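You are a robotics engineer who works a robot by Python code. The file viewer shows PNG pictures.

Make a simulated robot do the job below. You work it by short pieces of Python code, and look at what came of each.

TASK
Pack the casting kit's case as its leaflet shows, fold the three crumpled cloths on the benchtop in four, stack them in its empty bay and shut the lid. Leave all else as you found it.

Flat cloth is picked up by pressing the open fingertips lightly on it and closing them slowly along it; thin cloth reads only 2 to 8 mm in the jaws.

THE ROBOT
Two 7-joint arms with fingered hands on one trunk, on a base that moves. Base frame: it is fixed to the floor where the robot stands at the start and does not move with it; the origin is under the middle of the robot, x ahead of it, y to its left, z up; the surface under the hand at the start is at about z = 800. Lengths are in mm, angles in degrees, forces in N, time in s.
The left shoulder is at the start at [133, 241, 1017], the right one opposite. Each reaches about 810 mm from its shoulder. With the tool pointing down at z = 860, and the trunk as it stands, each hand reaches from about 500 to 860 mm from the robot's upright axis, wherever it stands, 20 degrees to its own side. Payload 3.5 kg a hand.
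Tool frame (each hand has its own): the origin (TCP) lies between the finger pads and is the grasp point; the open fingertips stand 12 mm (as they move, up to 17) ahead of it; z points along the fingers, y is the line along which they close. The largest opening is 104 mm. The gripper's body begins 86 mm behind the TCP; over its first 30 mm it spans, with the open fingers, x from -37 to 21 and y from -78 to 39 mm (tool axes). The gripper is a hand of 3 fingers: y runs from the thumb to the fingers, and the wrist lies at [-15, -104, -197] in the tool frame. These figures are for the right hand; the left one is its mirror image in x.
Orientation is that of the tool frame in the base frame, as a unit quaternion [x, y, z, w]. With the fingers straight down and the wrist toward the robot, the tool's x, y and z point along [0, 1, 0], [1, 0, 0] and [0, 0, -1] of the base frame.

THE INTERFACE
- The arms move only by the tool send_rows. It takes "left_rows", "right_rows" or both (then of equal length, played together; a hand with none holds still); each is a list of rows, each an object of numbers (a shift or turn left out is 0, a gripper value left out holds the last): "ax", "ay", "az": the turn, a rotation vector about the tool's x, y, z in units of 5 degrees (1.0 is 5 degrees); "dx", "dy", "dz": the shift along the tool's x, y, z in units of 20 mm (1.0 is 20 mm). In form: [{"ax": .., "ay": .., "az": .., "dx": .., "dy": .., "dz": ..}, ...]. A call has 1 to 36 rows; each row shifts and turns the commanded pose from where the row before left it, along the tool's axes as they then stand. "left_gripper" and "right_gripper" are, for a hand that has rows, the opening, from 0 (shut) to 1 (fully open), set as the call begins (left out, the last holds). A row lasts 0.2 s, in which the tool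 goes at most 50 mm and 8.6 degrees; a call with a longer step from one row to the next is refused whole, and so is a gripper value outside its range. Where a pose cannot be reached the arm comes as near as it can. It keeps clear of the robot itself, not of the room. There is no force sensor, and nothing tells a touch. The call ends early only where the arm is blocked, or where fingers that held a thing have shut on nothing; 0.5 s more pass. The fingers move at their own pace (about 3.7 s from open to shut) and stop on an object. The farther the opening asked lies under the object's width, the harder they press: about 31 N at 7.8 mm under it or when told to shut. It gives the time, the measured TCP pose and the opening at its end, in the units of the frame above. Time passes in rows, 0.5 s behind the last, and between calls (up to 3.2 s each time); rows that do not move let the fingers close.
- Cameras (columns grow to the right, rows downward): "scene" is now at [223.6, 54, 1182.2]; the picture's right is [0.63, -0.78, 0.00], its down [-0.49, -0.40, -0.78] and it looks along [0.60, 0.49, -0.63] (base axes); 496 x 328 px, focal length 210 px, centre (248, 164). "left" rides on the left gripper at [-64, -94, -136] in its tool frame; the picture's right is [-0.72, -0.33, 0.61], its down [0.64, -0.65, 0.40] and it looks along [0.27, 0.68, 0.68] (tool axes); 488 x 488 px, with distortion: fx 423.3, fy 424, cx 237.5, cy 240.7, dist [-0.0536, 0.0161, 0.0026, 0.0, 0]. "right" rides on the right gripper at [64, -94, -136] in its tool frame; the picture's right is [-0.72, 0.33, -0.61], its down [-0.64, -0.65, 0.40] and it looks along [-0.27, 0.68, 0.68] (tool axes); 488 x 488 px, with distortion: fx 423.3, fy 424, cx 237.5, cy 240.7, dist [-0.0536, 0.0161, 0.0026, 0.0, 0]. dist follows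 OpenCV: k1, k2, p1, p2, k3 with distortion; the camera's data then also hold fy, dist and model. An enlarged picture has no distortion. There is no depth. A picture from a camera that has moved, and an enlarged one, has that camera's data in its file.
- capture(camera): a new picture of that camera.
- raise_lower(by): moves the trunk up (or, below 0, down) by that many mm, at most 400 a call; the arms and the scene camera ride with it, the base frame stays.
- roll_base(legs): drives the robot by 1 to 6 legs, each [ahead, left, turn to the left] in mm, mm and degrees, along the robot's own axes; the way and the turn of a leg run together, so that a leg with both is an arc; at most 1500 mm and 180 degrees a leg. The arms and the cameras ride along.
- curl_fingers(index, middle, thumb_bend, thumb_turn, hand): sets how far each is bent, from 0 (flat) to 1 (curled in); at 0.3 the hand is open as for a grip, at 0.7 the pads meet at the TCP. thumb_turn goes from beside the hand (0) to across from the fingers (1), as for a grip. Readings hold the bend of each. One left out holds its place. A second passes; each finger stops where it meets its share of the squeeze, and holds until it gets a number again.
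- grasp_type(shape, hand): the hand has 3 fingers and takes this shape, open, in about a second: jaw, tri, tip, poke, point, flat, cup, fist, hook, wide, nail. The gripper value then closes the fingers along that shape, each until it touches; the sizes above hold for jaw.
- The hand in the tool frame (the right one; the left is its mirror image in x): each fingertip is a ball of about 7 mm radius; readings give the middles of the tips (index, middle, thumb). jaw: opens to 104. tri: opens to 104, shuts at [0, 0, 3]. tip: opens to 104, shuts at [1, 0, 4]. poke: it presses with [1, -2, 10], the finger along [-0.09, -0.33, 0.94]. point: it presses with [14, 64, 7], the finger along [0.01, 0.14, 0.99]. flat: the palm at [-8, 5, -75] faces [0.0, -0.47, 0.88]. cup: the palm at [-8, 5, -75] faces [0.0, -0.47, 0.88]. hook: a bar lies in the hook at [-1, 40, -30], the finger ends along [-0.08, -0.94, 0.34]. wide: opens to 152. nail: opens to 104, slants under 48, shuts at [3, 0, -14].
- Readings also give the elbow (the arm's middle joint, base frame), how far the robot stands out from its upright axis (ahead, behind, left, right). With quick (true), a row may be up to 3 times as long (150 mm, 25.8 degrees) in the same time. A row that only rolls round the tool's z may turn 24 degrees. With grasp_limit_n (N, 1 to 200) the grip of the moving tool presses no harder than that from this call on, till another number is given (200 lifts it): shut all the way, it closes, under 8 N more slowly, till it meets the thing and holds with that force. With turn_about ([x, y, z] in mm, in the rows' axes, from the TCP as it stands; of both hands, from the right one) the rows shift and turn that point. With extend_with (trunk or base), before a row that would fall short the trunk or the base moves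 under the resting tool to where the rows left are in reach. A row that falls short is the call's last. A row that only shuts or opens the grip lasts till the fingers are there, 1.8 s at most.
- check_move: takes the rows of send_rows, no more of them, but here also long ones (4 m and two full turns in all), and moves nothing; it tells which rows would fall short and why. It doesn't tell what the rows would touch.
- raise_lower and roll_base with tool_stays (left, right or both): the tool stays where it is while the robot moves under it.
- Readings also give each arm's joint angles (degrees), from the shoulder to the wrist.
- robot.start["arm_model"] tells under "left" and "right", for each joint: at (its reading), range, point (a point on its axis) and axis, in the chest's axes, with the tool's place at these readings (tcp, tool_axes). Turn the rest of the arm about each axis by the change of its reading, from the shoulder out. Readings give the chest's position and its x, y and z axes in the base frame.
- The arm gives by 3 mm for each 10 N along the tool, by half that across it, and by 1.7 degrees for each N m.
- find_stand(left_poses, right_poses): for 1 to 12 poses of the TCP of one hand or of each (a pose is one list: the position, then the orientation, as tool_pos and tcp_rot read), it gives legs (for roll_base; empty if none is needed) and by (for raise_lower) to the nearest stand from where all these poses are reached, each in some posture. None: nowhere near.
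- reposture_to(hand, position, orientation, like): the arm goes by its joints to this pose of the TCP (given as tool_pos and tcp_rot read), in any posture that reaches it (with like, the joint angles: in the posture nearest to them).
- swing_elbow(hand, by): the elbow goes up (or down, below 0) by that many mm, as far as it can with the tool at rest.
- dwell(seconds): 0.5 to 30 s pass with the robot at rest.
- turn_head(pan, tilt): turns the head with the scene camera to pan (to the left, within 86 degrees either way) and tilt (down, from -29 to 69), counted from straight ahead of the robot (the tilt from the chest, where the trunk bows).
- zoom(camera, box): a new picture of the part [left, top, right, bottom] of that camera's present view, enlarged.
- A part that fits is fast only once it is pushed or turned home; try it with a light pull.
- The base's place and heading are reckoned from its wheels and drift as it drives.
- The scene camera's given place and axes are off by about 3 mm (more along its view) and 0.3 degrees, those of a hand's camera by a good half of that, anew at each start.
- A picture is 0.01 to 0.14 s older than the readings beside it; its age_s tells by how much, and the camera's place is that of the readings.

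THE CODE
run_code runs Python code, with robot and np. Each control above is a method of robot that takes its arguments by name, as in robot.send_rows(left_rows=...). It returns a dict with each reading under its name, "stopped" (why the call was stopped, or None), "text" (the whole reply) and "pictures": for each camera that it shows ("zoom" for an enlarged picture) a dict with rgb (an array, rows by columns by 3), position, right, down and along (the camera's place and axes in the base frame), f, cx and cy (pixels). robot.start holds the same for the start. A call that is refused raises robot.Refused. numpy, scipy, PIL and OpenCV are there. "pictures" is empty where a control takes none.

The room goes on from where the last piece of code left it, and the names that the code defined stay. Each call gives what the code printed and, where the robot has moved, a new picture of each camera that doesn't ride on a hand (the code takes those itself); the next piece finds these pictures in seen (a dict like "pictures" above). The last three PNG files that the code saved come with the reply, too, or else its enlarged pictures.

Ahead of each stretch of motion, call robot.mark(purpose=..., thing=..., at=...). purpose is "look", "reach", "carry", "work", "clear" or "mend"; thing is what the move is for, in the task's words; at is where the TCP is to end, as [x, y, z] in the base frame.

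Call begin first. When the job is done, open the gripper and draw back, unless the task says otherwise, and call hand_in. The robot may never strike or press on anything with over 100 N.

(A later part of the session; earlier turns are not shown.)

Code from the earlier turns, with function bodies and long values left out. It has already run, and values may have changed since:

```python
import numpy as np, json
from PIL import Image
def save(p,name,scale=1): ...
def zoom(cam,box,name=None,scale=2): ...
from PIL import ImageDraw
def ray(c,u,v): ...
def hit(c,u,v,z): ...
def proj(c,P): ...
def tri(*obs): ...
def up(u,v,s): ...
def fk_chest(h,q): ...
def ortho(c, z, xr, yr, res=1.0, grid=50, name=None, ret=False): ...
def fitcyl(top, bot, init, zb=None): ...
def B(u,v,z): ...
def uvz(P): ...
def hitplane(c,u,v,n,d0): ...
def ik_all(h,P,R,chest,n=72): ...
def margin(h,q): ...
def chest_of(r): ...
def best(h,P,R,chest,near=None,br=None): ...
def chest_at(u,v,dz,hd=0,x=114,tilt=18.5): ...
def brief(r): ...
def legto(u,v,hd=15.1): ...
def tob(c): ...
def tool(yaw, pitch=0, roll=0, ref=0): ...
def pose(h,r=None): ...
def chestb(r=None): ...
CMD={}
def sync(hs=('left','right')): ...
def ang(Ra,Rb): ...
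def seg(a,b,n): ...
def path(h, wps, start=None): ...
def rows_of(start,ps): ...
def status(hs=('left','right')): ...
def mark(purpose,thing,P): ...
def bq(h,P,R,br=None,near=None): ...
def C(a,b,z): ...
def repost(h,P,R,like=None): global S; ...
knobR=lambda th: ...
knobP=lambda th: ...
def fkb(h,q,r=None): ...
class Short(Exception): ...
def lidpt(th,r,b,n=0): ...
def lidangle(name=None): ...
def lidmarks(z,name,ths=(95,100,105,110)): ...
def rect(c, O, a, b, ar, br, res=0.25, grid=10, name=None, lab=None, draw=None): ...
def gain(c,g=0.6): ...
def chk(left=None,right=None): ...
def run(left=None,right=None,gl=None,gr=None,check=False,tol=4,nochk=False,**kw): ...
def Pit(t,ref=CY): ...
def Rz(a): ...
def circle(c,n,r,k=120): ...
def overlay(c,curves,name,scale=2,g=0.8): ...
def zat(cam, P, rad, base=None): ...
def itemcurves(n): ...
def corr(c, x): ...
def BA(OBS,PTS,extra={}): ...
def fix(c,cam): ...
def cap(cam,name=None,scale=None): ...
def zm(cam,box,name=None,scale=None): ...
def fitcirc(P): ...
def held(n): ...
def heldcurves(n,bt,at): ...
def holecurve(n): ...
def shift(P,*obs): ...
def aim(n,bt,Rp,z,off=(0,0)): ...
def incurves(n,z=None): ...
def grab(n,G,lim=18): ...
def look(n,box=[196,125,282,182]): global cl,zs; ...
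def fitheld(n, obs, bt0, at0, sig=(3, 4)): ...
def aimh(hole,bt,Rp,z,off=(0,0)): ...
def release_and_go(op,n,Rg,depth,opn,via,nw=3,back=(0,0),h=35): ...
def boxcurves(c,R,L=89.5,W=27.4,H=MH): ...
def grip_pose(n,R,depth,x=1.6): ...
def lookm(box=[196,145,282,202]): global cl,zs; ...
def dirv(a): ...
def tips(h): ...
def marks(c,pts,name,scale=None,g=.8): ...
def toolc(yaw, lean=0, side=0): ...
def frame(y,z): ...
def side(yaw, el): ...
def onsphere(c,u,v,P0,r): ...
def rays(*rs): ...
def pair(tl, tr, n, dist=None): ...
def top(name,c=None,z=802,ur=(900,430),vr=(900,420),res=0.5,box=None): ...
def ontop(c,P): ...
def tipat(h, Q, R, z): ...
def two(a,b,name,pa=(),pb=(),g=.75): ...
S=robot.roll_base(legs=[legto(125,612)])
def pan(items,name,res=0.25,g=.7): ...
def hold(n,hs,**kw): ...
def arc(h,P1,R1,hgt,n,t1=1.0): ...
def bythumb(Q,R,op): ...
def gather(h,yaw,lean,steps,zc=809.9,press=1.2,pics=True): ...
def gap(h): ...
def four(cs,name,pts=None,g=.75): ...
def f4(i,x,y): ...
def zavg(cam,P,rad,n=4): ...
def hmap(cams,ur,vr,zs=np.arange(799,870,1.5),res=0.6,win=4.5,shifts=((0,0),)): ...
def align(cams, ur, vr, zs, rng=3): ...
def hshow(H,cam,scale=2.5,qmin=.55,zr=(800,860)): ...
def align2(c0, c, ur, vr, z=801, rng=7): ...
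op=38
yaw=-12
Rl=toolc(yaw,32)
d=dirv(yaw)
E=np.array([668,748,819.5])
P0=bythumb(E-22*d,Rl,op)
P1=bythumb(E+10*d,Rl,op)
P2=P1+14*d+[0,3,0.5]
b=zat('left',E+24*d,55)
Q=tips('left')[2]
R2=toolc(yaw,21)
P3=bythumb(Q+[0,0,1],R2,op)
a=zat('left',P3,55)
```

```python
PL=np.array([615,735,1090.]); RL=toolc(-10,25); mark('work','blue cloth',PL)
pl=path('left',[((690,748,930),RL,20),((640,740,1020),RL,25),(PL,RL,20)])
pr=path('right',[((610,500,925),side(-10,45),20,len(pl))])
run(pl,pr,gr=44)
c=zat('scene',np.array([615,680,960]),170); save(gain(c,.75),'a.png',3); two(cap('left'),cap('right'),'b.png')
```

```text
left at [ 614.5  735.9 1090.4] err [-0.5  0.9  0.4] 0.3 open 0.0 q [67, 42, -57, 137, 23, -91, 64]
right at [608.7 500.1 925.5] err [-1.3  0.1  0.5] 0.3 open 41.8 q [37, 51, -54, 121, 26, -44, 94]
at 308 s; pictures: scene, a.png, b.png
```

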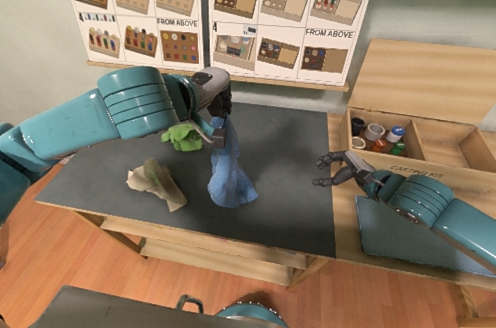

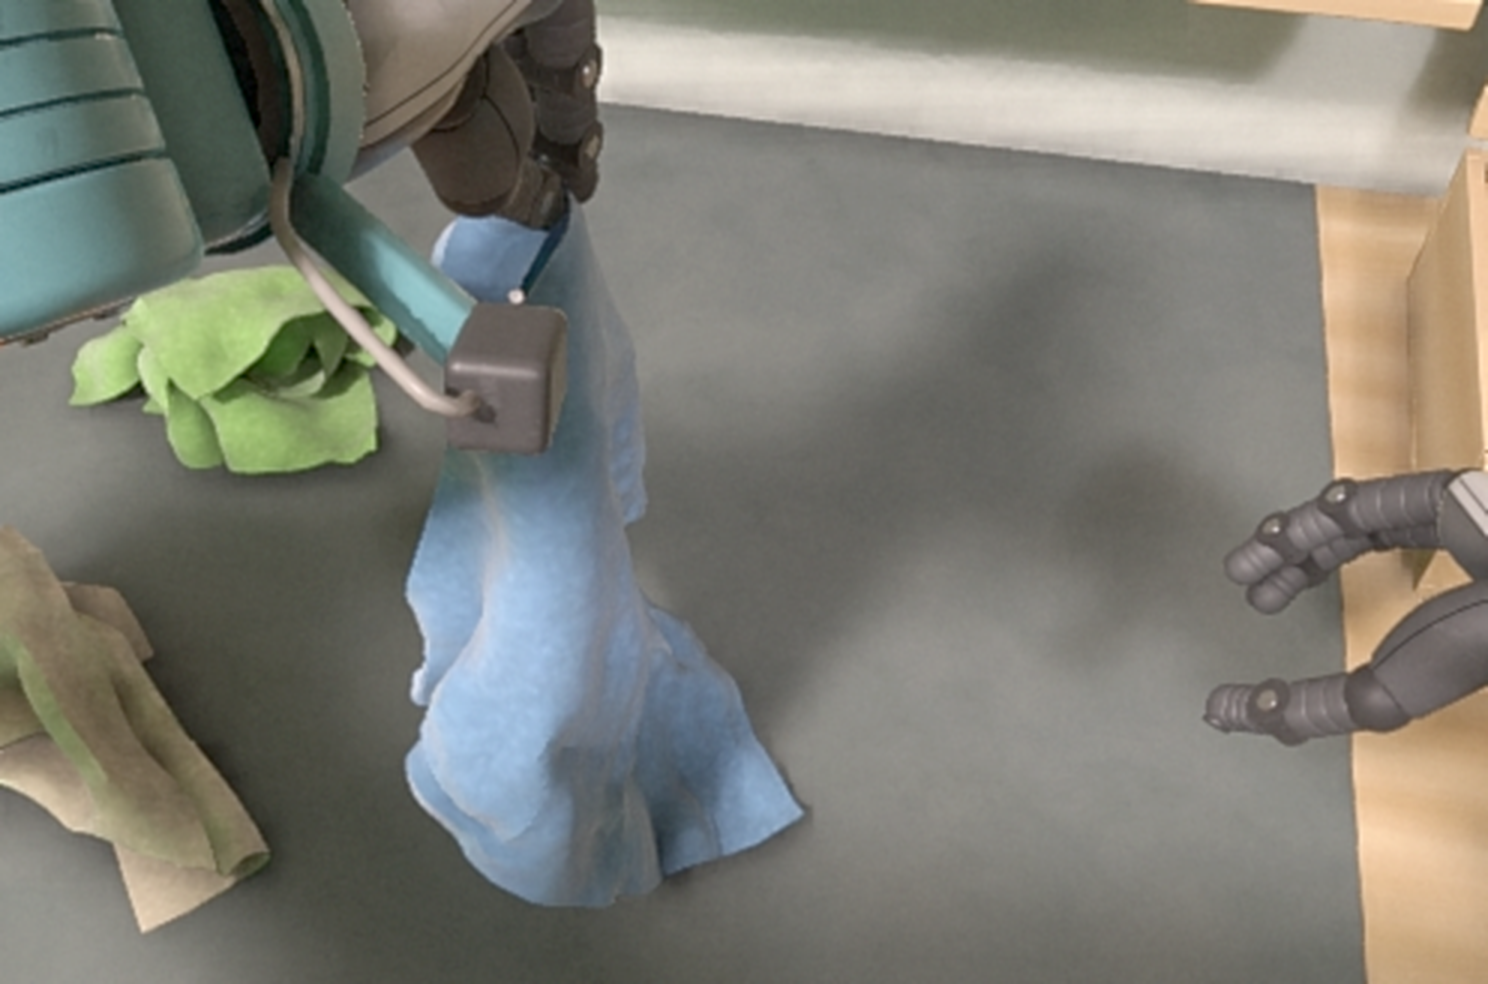

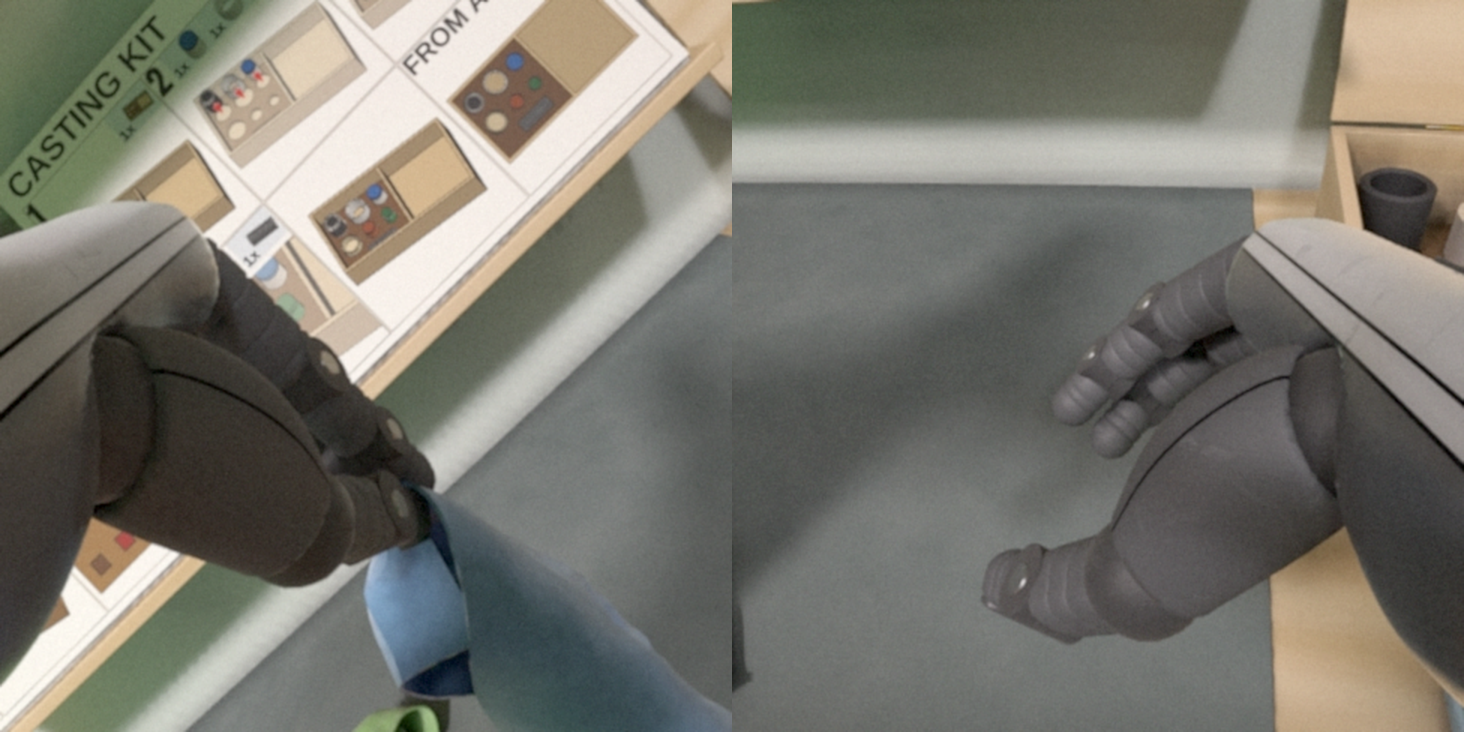

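```python
PL=np.array([615,715,1150.]); RL=toolc(-70,25); mark('reach','blue cloth',(600,600,965))
pl=path('left',[(PL,RL,12)])
pr=path('right',[((590,600,965),side(5,45),20,len(pl))])
run(pl,pr)
c=zavg('scene',[625,680,990],130,2); r=zavg('right',[630,690,960],150,2); save(gain(c,.75),'a.png',3); save(gain(r,.75),'b.png',2)
```

```text
left at [ 614.   715.7 1150.2] err [-1.   0.7  0.2] 0.3 open 0.0 q [74, 49, -48, 108, 101, -58, -18]
right at [589.6 600.4 964.9] err [-0.4  0.4 -0.1] 0.3 open 41.8 q [50, 40, -62, 119, 37, -50, 84]
at 314 s; pictures: scene, a.png, b.png
```

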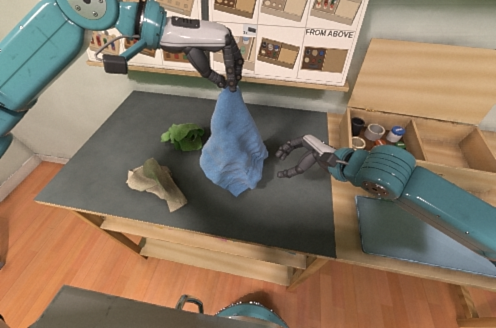

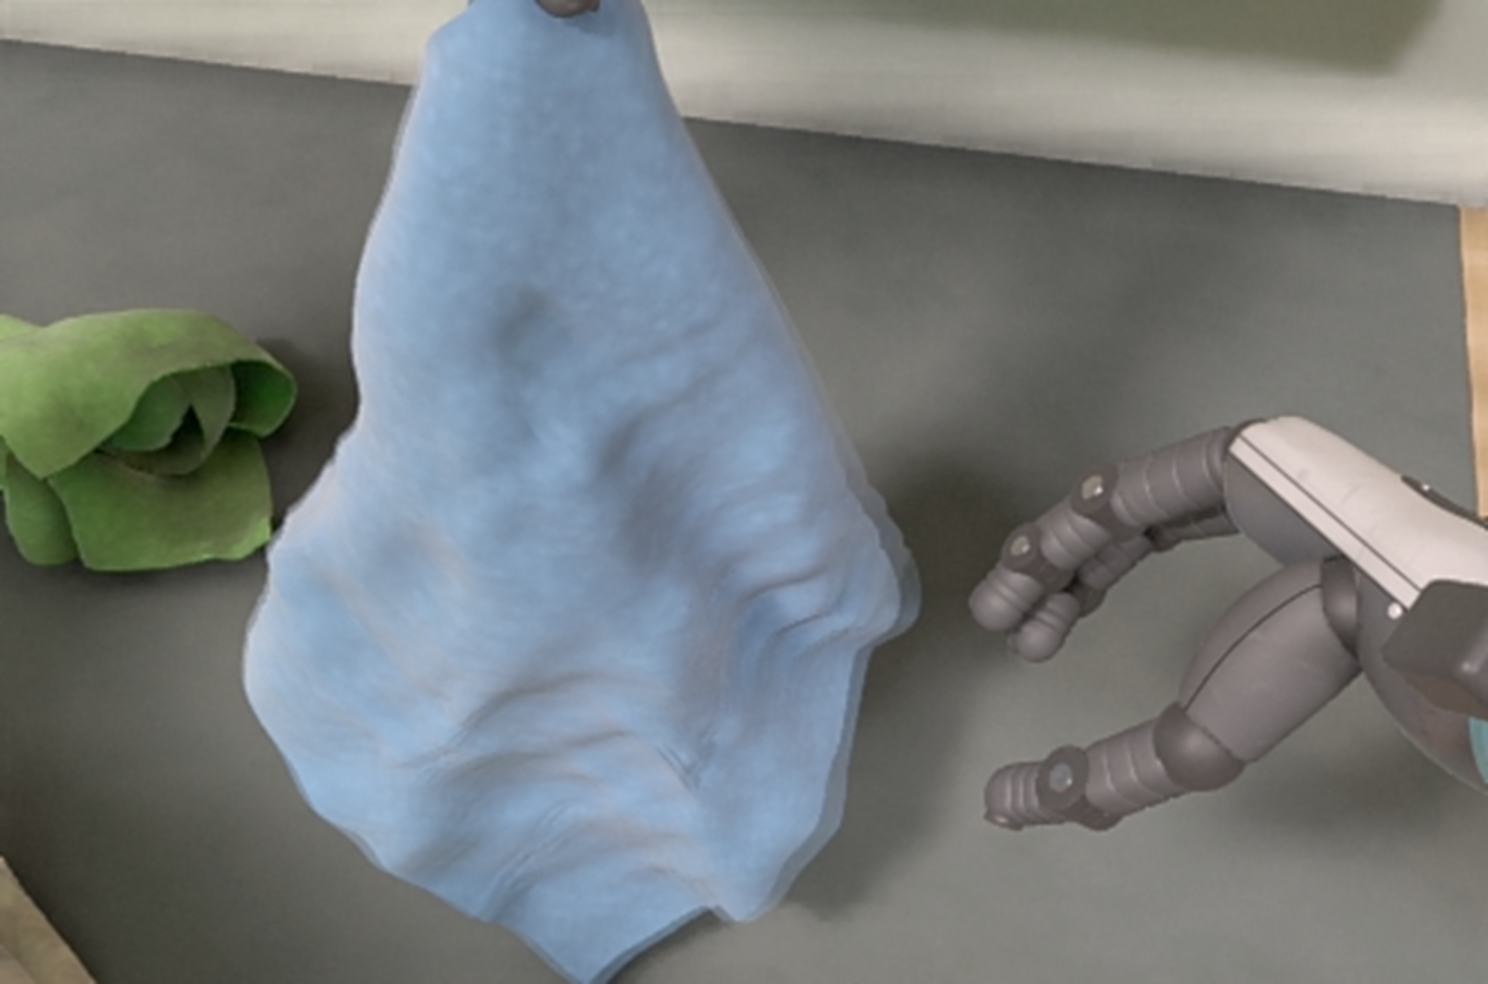

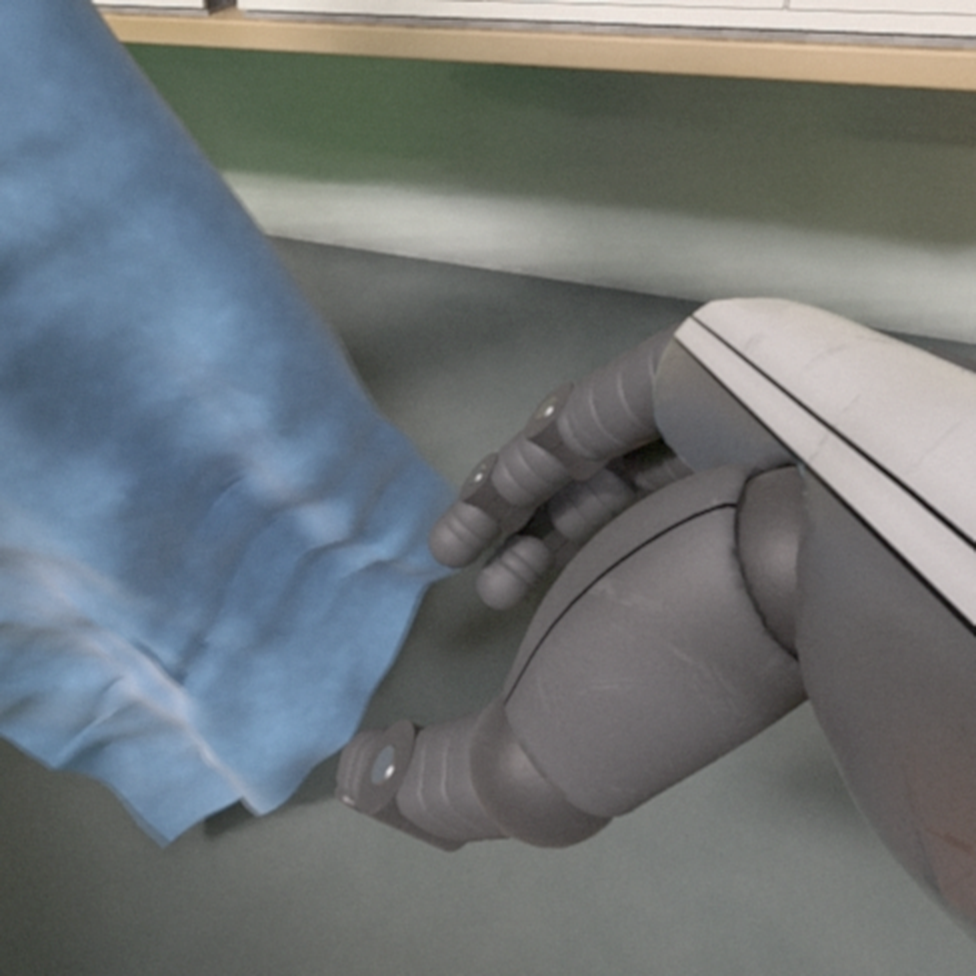

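```python
l=cap('left'); r=cap('right'); two(l,r,'b.png'); c=zat('scene',np.array([625,680,1000]),170); save(gain(c,.75),'a.png',3)
for yw in (-90,-110,-130,-150): print(yw,chk(left=path('left',[((615,715,1150),toolc(yw,25),12)])))
```

```text
-90 (True, '3 rows: every row is in reach')
-110 (True, '5 rows: every row is in reach')
-130 (True, '8 rows: every row is in reach')
-150 (False, '10 rows: left hand would fall short: row 9, 10 (row 9: joint 6 at its end (1 is at the shoulder); short by 0.0 mm and 6.0 degrees; no clear posture reaches the last pose from here; it does with the base 100.0 mm ahead and 0.0 to the left; it does with the tool turned by [21.0, -21.0, 0.0] degrees about the base axes; with extend_with the robot looks for a place from which the rows are in reach)')
at 314 s; pictures: scene, b.png, a.png
```

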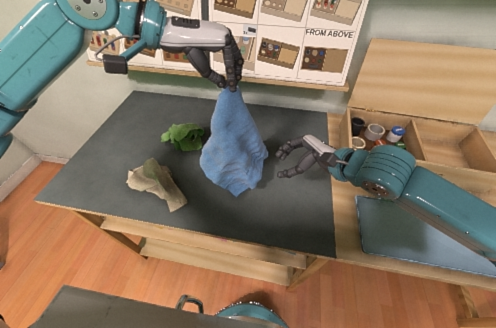

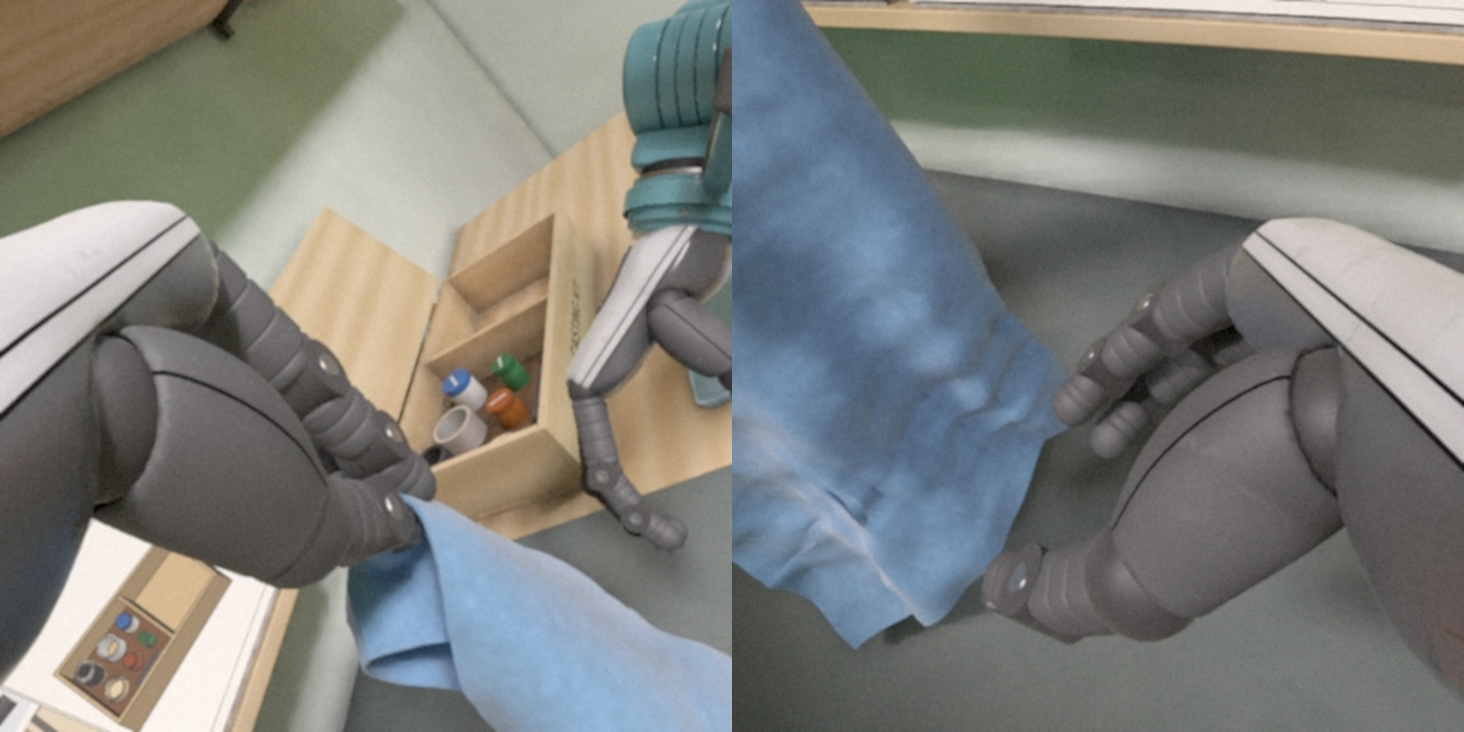

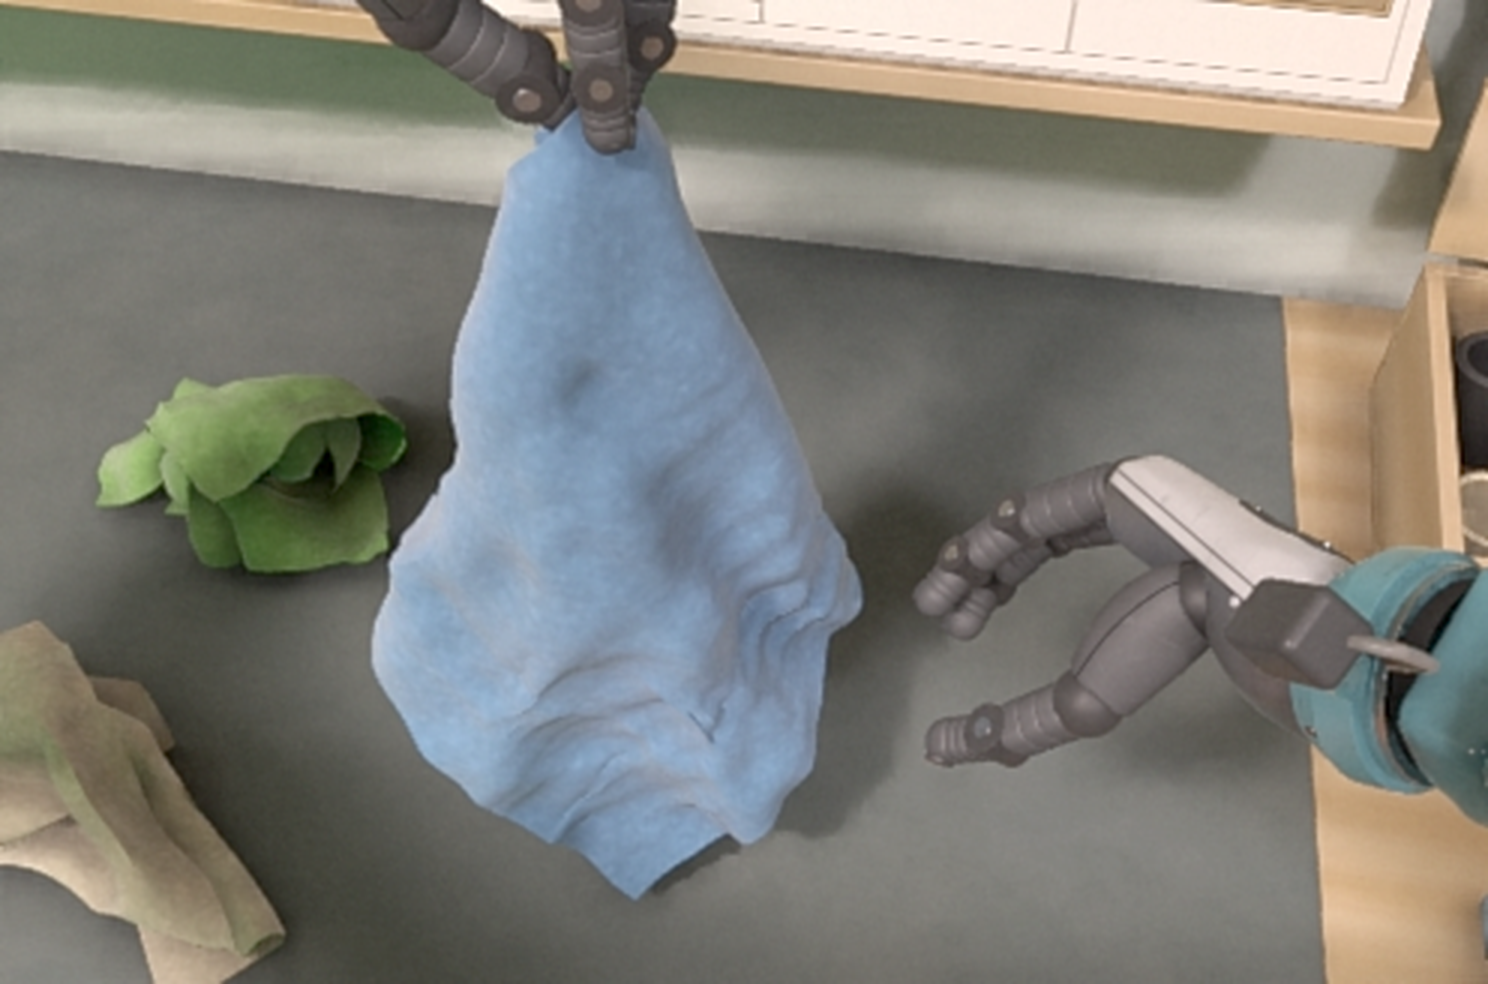

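```python
best_=None
for P_ in [(600,715,1150),(570,715,1150),(560,740,1150)]:
  for yw,ln in [(-135,20),(-145,15),(-150,10),(-160,5),(-160,15)]:
    print(P_,yw,ln,chk(left=path('left',[(P_,toolc(yw,ln),12)]))[0],end='; ')
  print()
```

```text
(600, 715, 1150) -135 20 True; (600, 715, 1150) -145 15 True; (600, 715, 1150) -150 10 True; (600, 715, 1150) -160 5 True; (600, 715, 1150) -160 15 False; 
(570, 715, 1150) -135 20 True; (570, 715, 1150) -145 15 True; (570, 715, 1150) -150 10 True; (570, 715, 1150) -160 5 True; (570, 715, 1150) -160 15 True; 
(560, 740, 1150) -135 20 True; (560, 740, 1150) -145 15 True; (560, 740, 1150) -150 10 True; (560, 740, 1150) -160 5 True; (560, 740, 1150) -160 15 True;
at 314 s; pictures: scene
```

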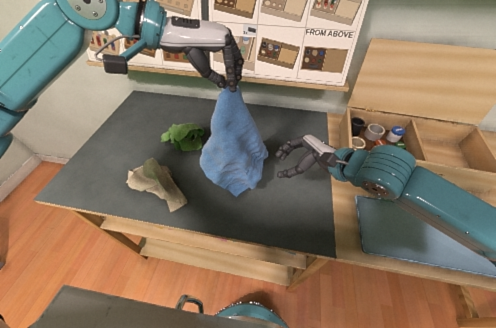

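```python
PL=np.array([565,730,1150.]); RL=toolc(-155,12)
pl=path('left',[(PL,RL,12,12)])
pr=path('right',[((580,605,975),side(10,40),20,len(pl))])
run(pl,pr); print(S['left_elbow'])
c=zat('scene',np.array([580,700,990]),150); r=cap('right'); save(gain(c,.75),'a.png',3); save(gain(r,.75),'b.png',2)
```

```text
left at [ 563.9  730.5 1149.8] err [-1.1  0.5 -0.2] 0.3 open 0.0 q [105, 21, -85, 61, 143, -115, -98]
right at [579.1 605.5 975.1] err [-0.9  0.5  0.1] 0.1 open 41.8 q [51, 42, -62, 118, 47, -41, 77]
[214.0, 1026.0, 1267.0]
at 319 s; pictures: scene, a.png, b.png
```

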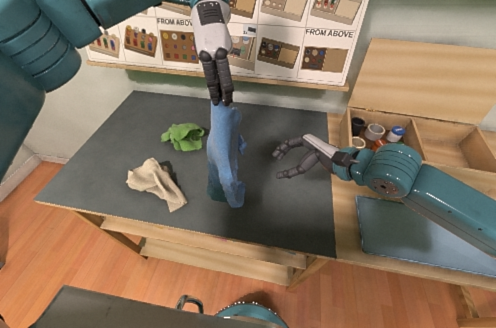

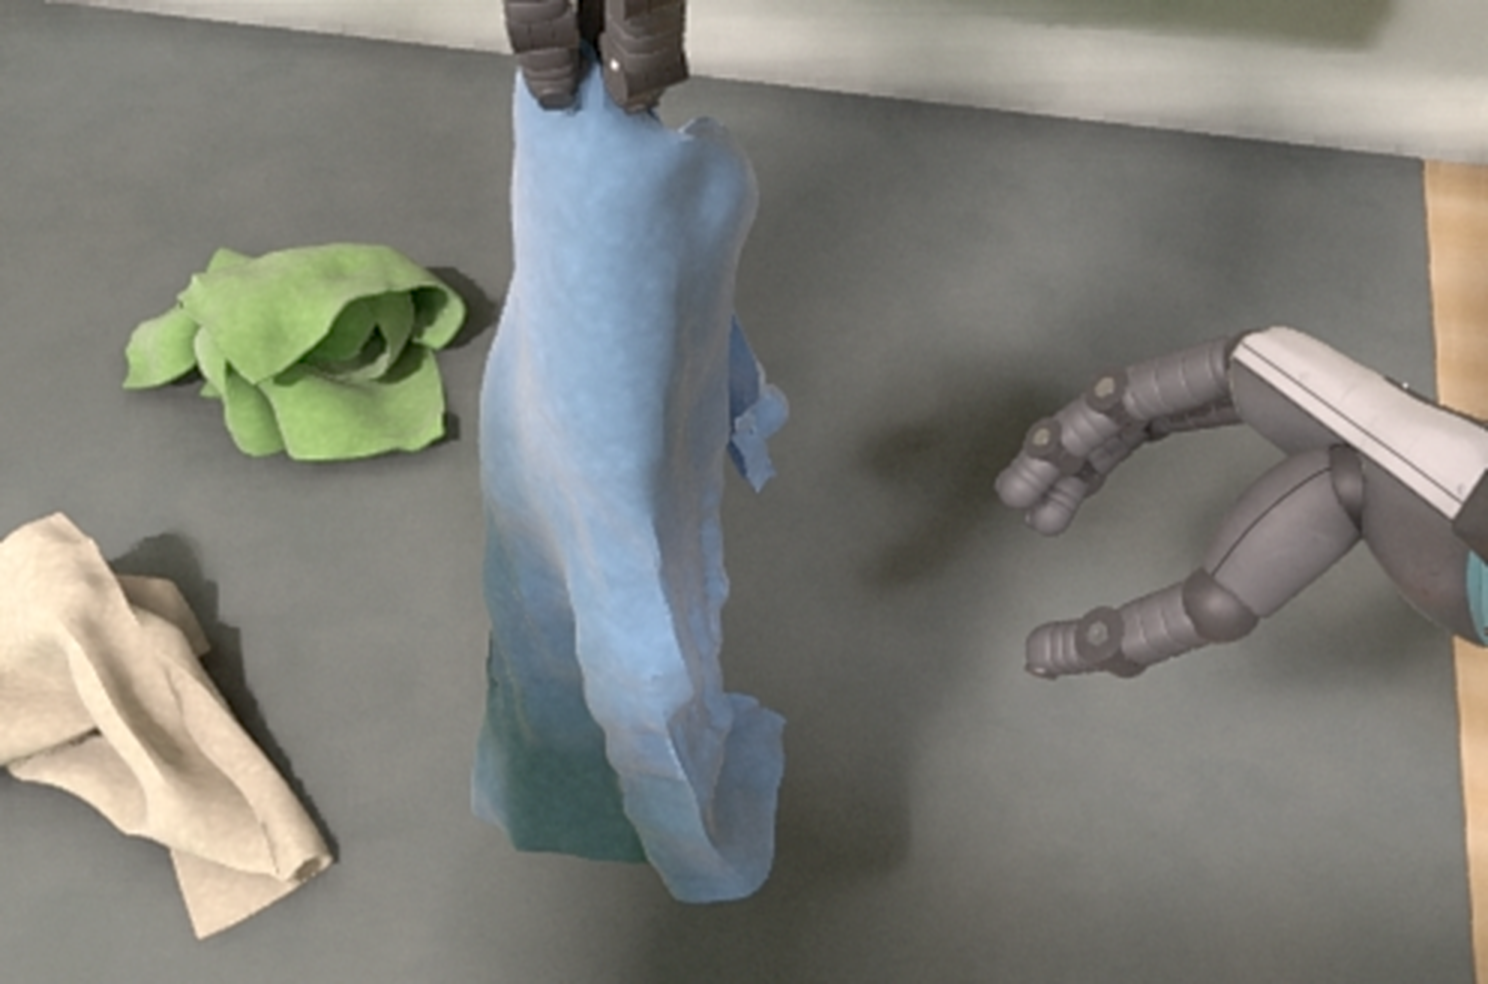

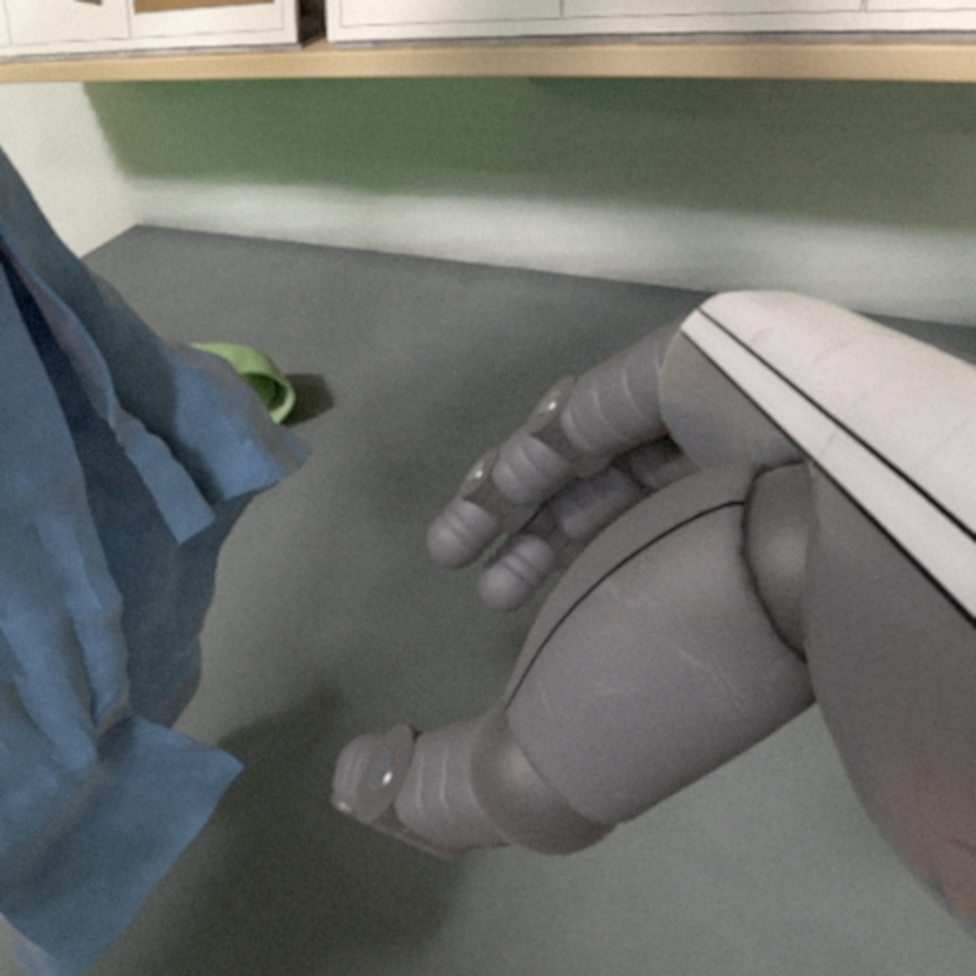

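```python
c=zat('scene',np.array([600,680,930]),80); r=zat('right',np.array([590,690,930]),95); 
def duo(c,r,name,pts=(),g=.7):
    ims=[]
    for q in (c,r):
        H,W=q['rgb'].shape[:2]; s=900/H if W==H else 900/H
        im=Image.fromarray(gain(q,g)['rgb']).resize((int(W*s),int(H*s)),Image.LANCZOS); d=ImageDraw.Draw(im)
        for P in pts:
            u,v=np.nan_to_num((proj(q,P)+.5)*s,nan=-99); d.line([u-7,v,u+7,v],fill='red'); d.line([u,v-7,u,v+7],fill='red')
        if W!=H: x0=(im.width-760)//2; im=im.crop((x0,0,x0+760,900)); q['x0']=x0
        else: q['x0']=0
        q['s']=s; ims.append(np.array(im))
    r['x0']-=ims[0].shape[1]
    Image.fromarray(np.concatenate(ims,1)).save(name)
def px(q,x,y): return (q,)+up(x+q['x0'],y,q['s'])
duo(c,r,'a.png'); print(c['position'],r['position'])
```

```text
[ 260.42  626.37 1371.21] [ 497.15  526.99 1110.8 ]
at 320 s; pictures: a.png
```

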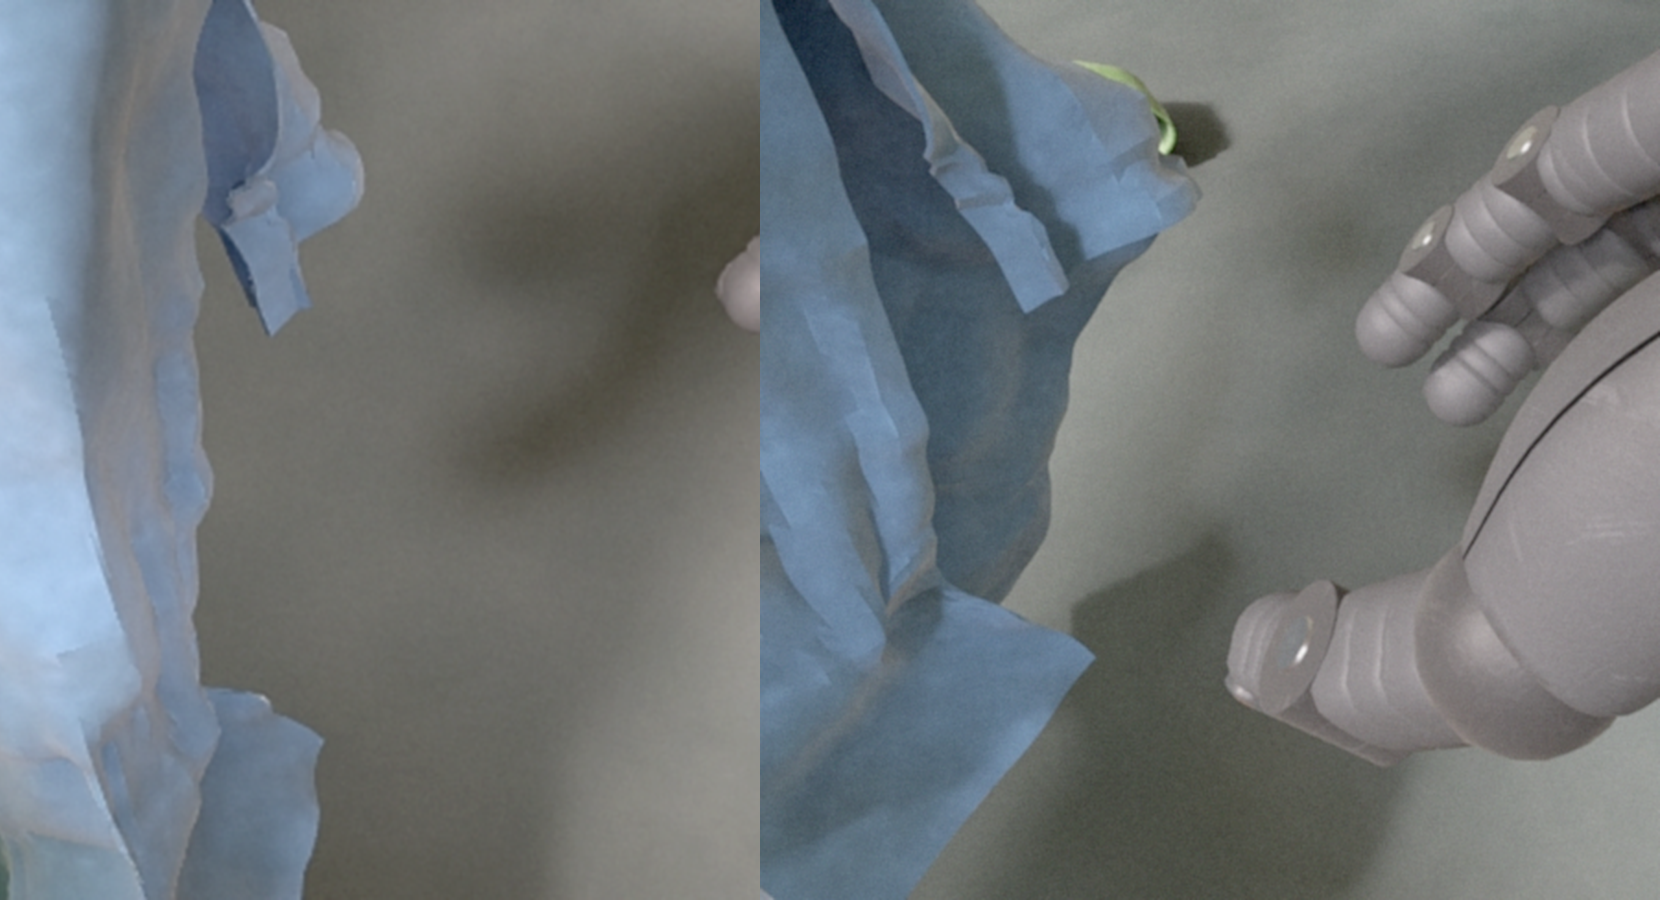

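```python
for n,p,q in [('Btip',(272,335),(1027,314)),('B2',(308,305),(1068,288)),('B3',(298,243),(1085,260)),('fold',(362,190),(1200,195)),('edge45',(230,200),(928,160)),('edge30',(225,228),(962,208)),('D',(322,741),(1096,657)),('D2',(205,688),(940,585))]:
    P_,e=tri(px(c,*p),px(r,*q)); print(n,P_.round(1),e)
```

```text
Btip [591.9 699.1 964.4] [0.6, 0.6]
B2 [599.3 694.2 965.6] [1.3, 1.3]
B3 [609.6 697.9 966.2] [0.8, 0.8]
fold [635.1 690.4 960.3] [3.8, 3.8]
edge45 [ 590.6  704.5 1001. ] [2.2, 2.2]
edge30 [594.2 706.7 987.9] [0.9, 0.9]
D [560.6 686.2 890.5] [1.3, 1.3]
D2 [548.7 704.1 923. ] [2.3, 2.3]
at 320 s; pictures: none, as the robot has not moved
```

```python
Rr=side(-35,28); G=np.array([606,698,980.]); PG=G-Rr[:,2]*3; mark('reach','blue cloth',PG)
pr=path('right',[(PG-Rr[:,2]*45,Rr,15)]); print(chk(right=pr+path('right',[(PG,Rr,10)],pr[-1])))
run(right=pr,gr=36)
c=zat('scene',G,60); r=zat('right',G,60); duo(c,r,'a.png',[G,(591.9,699.1,964.4)])
```

```text
(True, '11 rows: every row is in reach')
right at [ 580.8  663.7 1002.6] err [-0.9  0.4  0.1] 0.2 open 36.7 q [28, 10, -59, 125, -26, -80, 118]
at 322 s; pictures: scene, a.png
```

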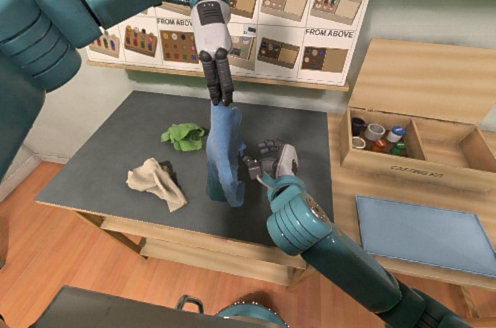

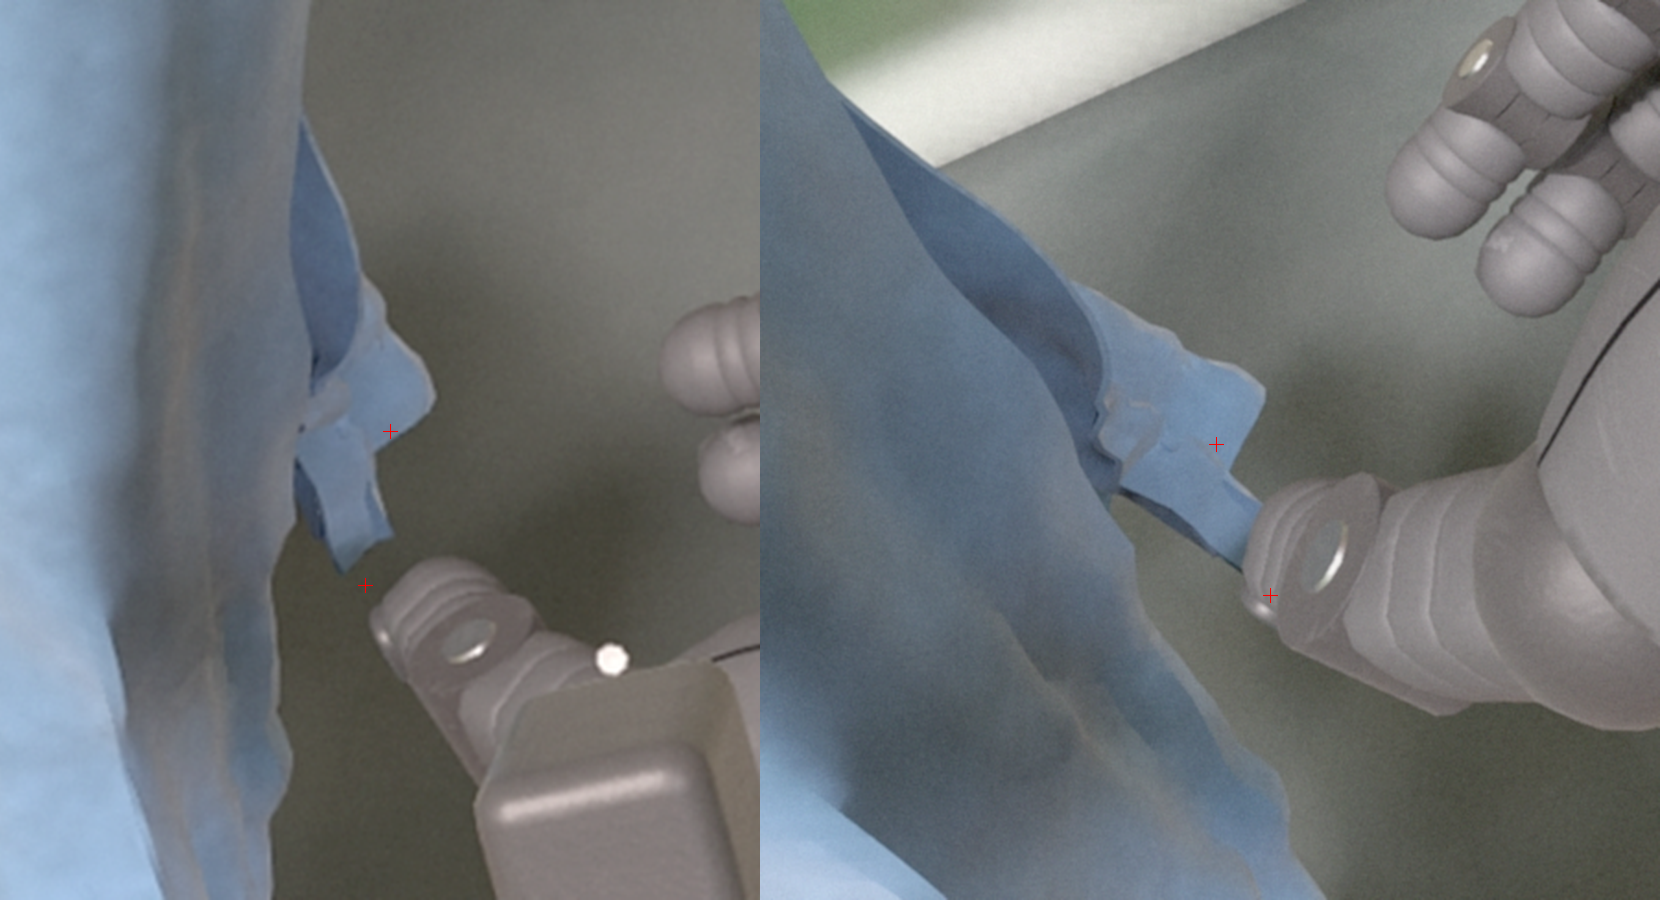

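```python
G=np.array([605,703,979.]); PG=G-Rr[:,2]*3-Rr[:,1]*2
run(right=path('right',[(PG-Rr[:,2]*32,Rr,10),(PG,Rr,9)]))
c=zat('scene',G,60); r=zat('right',G,60); duo(c,r,'a.png',[G])
```

```text
right at [601.5 702.3 981.2] err [-0.3  0.3  0.8] 0.2 open 36.7 q [29, 4, -60, 113, -29, -74, 121]
at 324 s; pictures: scene, a.png
```

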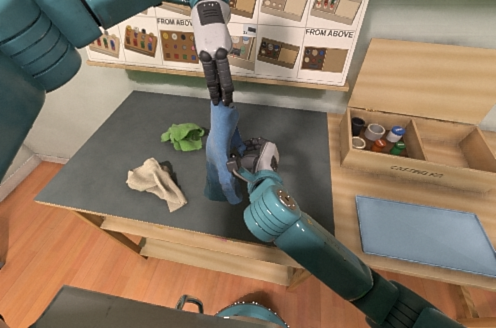

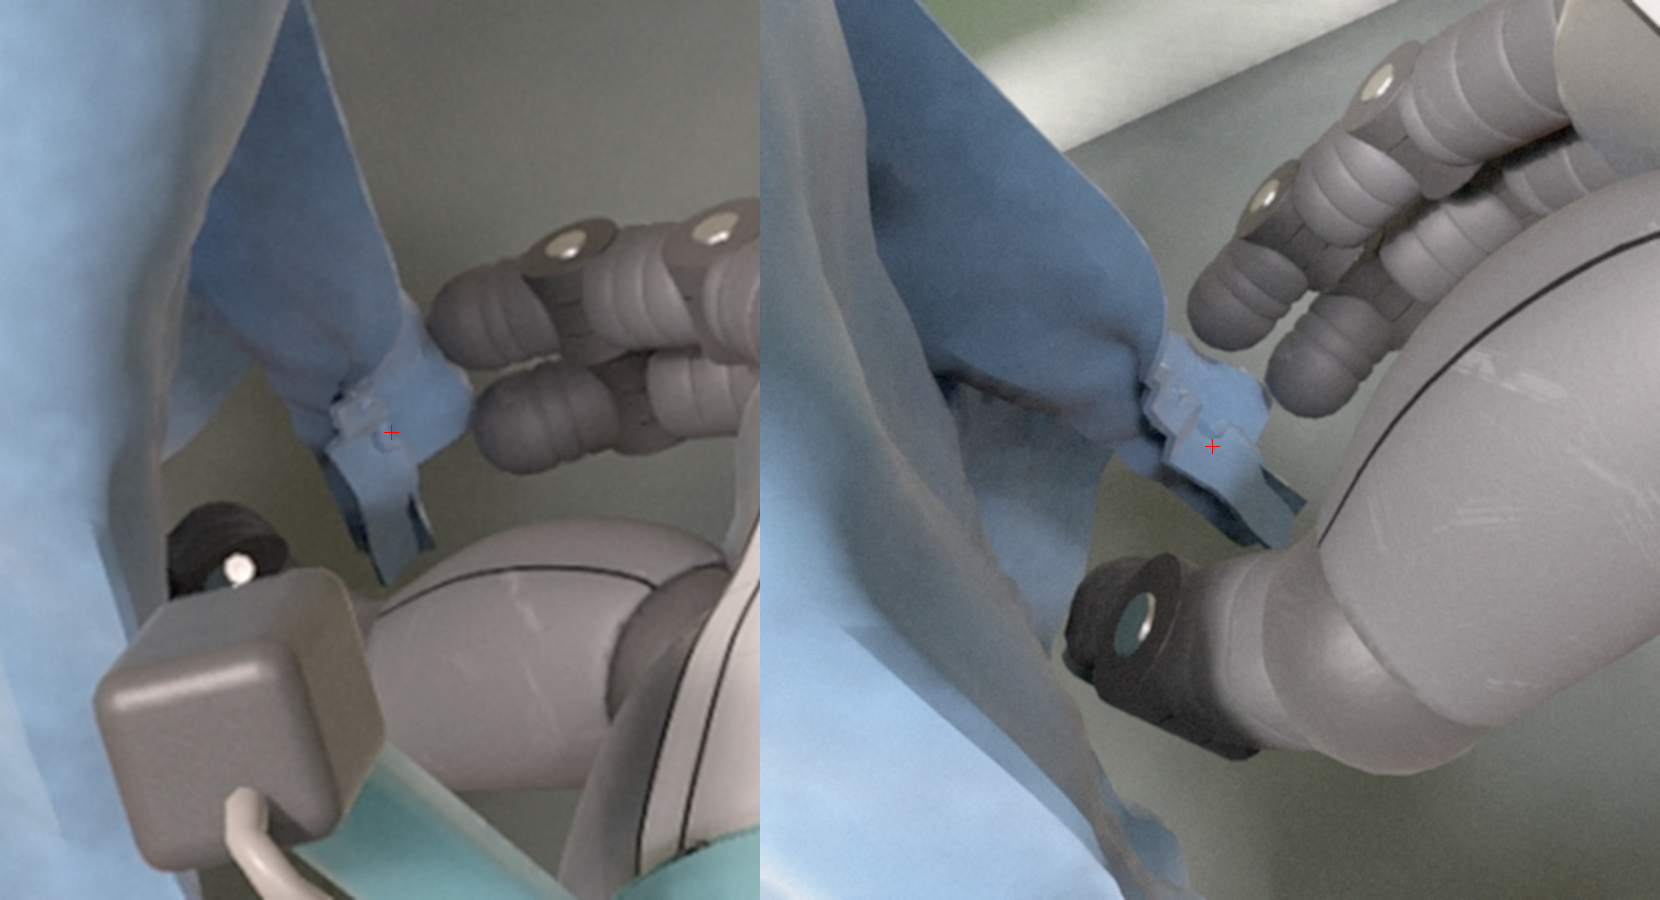

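```python
PG2=PG+Rr[:,2]*7+Rr[:,1]*4
run(right=path('right',[(PG2,Rr,8)]),quiet=True)
hold(2,['right'],gr=0,grasp_limit_n=20); print(gap('right'))
c=zat('scene',G,60); r=zat('right',G,60); duo(c,r,'a.png')
```

```text
right at [608.2 704.8 977.3] err [-0.5  0.   0.2] 0.2 open 0.0 q [30, 4, -60, 111, -28, -73, 122]
right 0.0 [[4.9, 4.1, 3.5], [-12.7, 0.0, 3.7], [-3.7, -8.3, 3.0]] [980.  964.3 972.6]
[15.1 12.3]
at 329 s; pictures: scene, a.png
```

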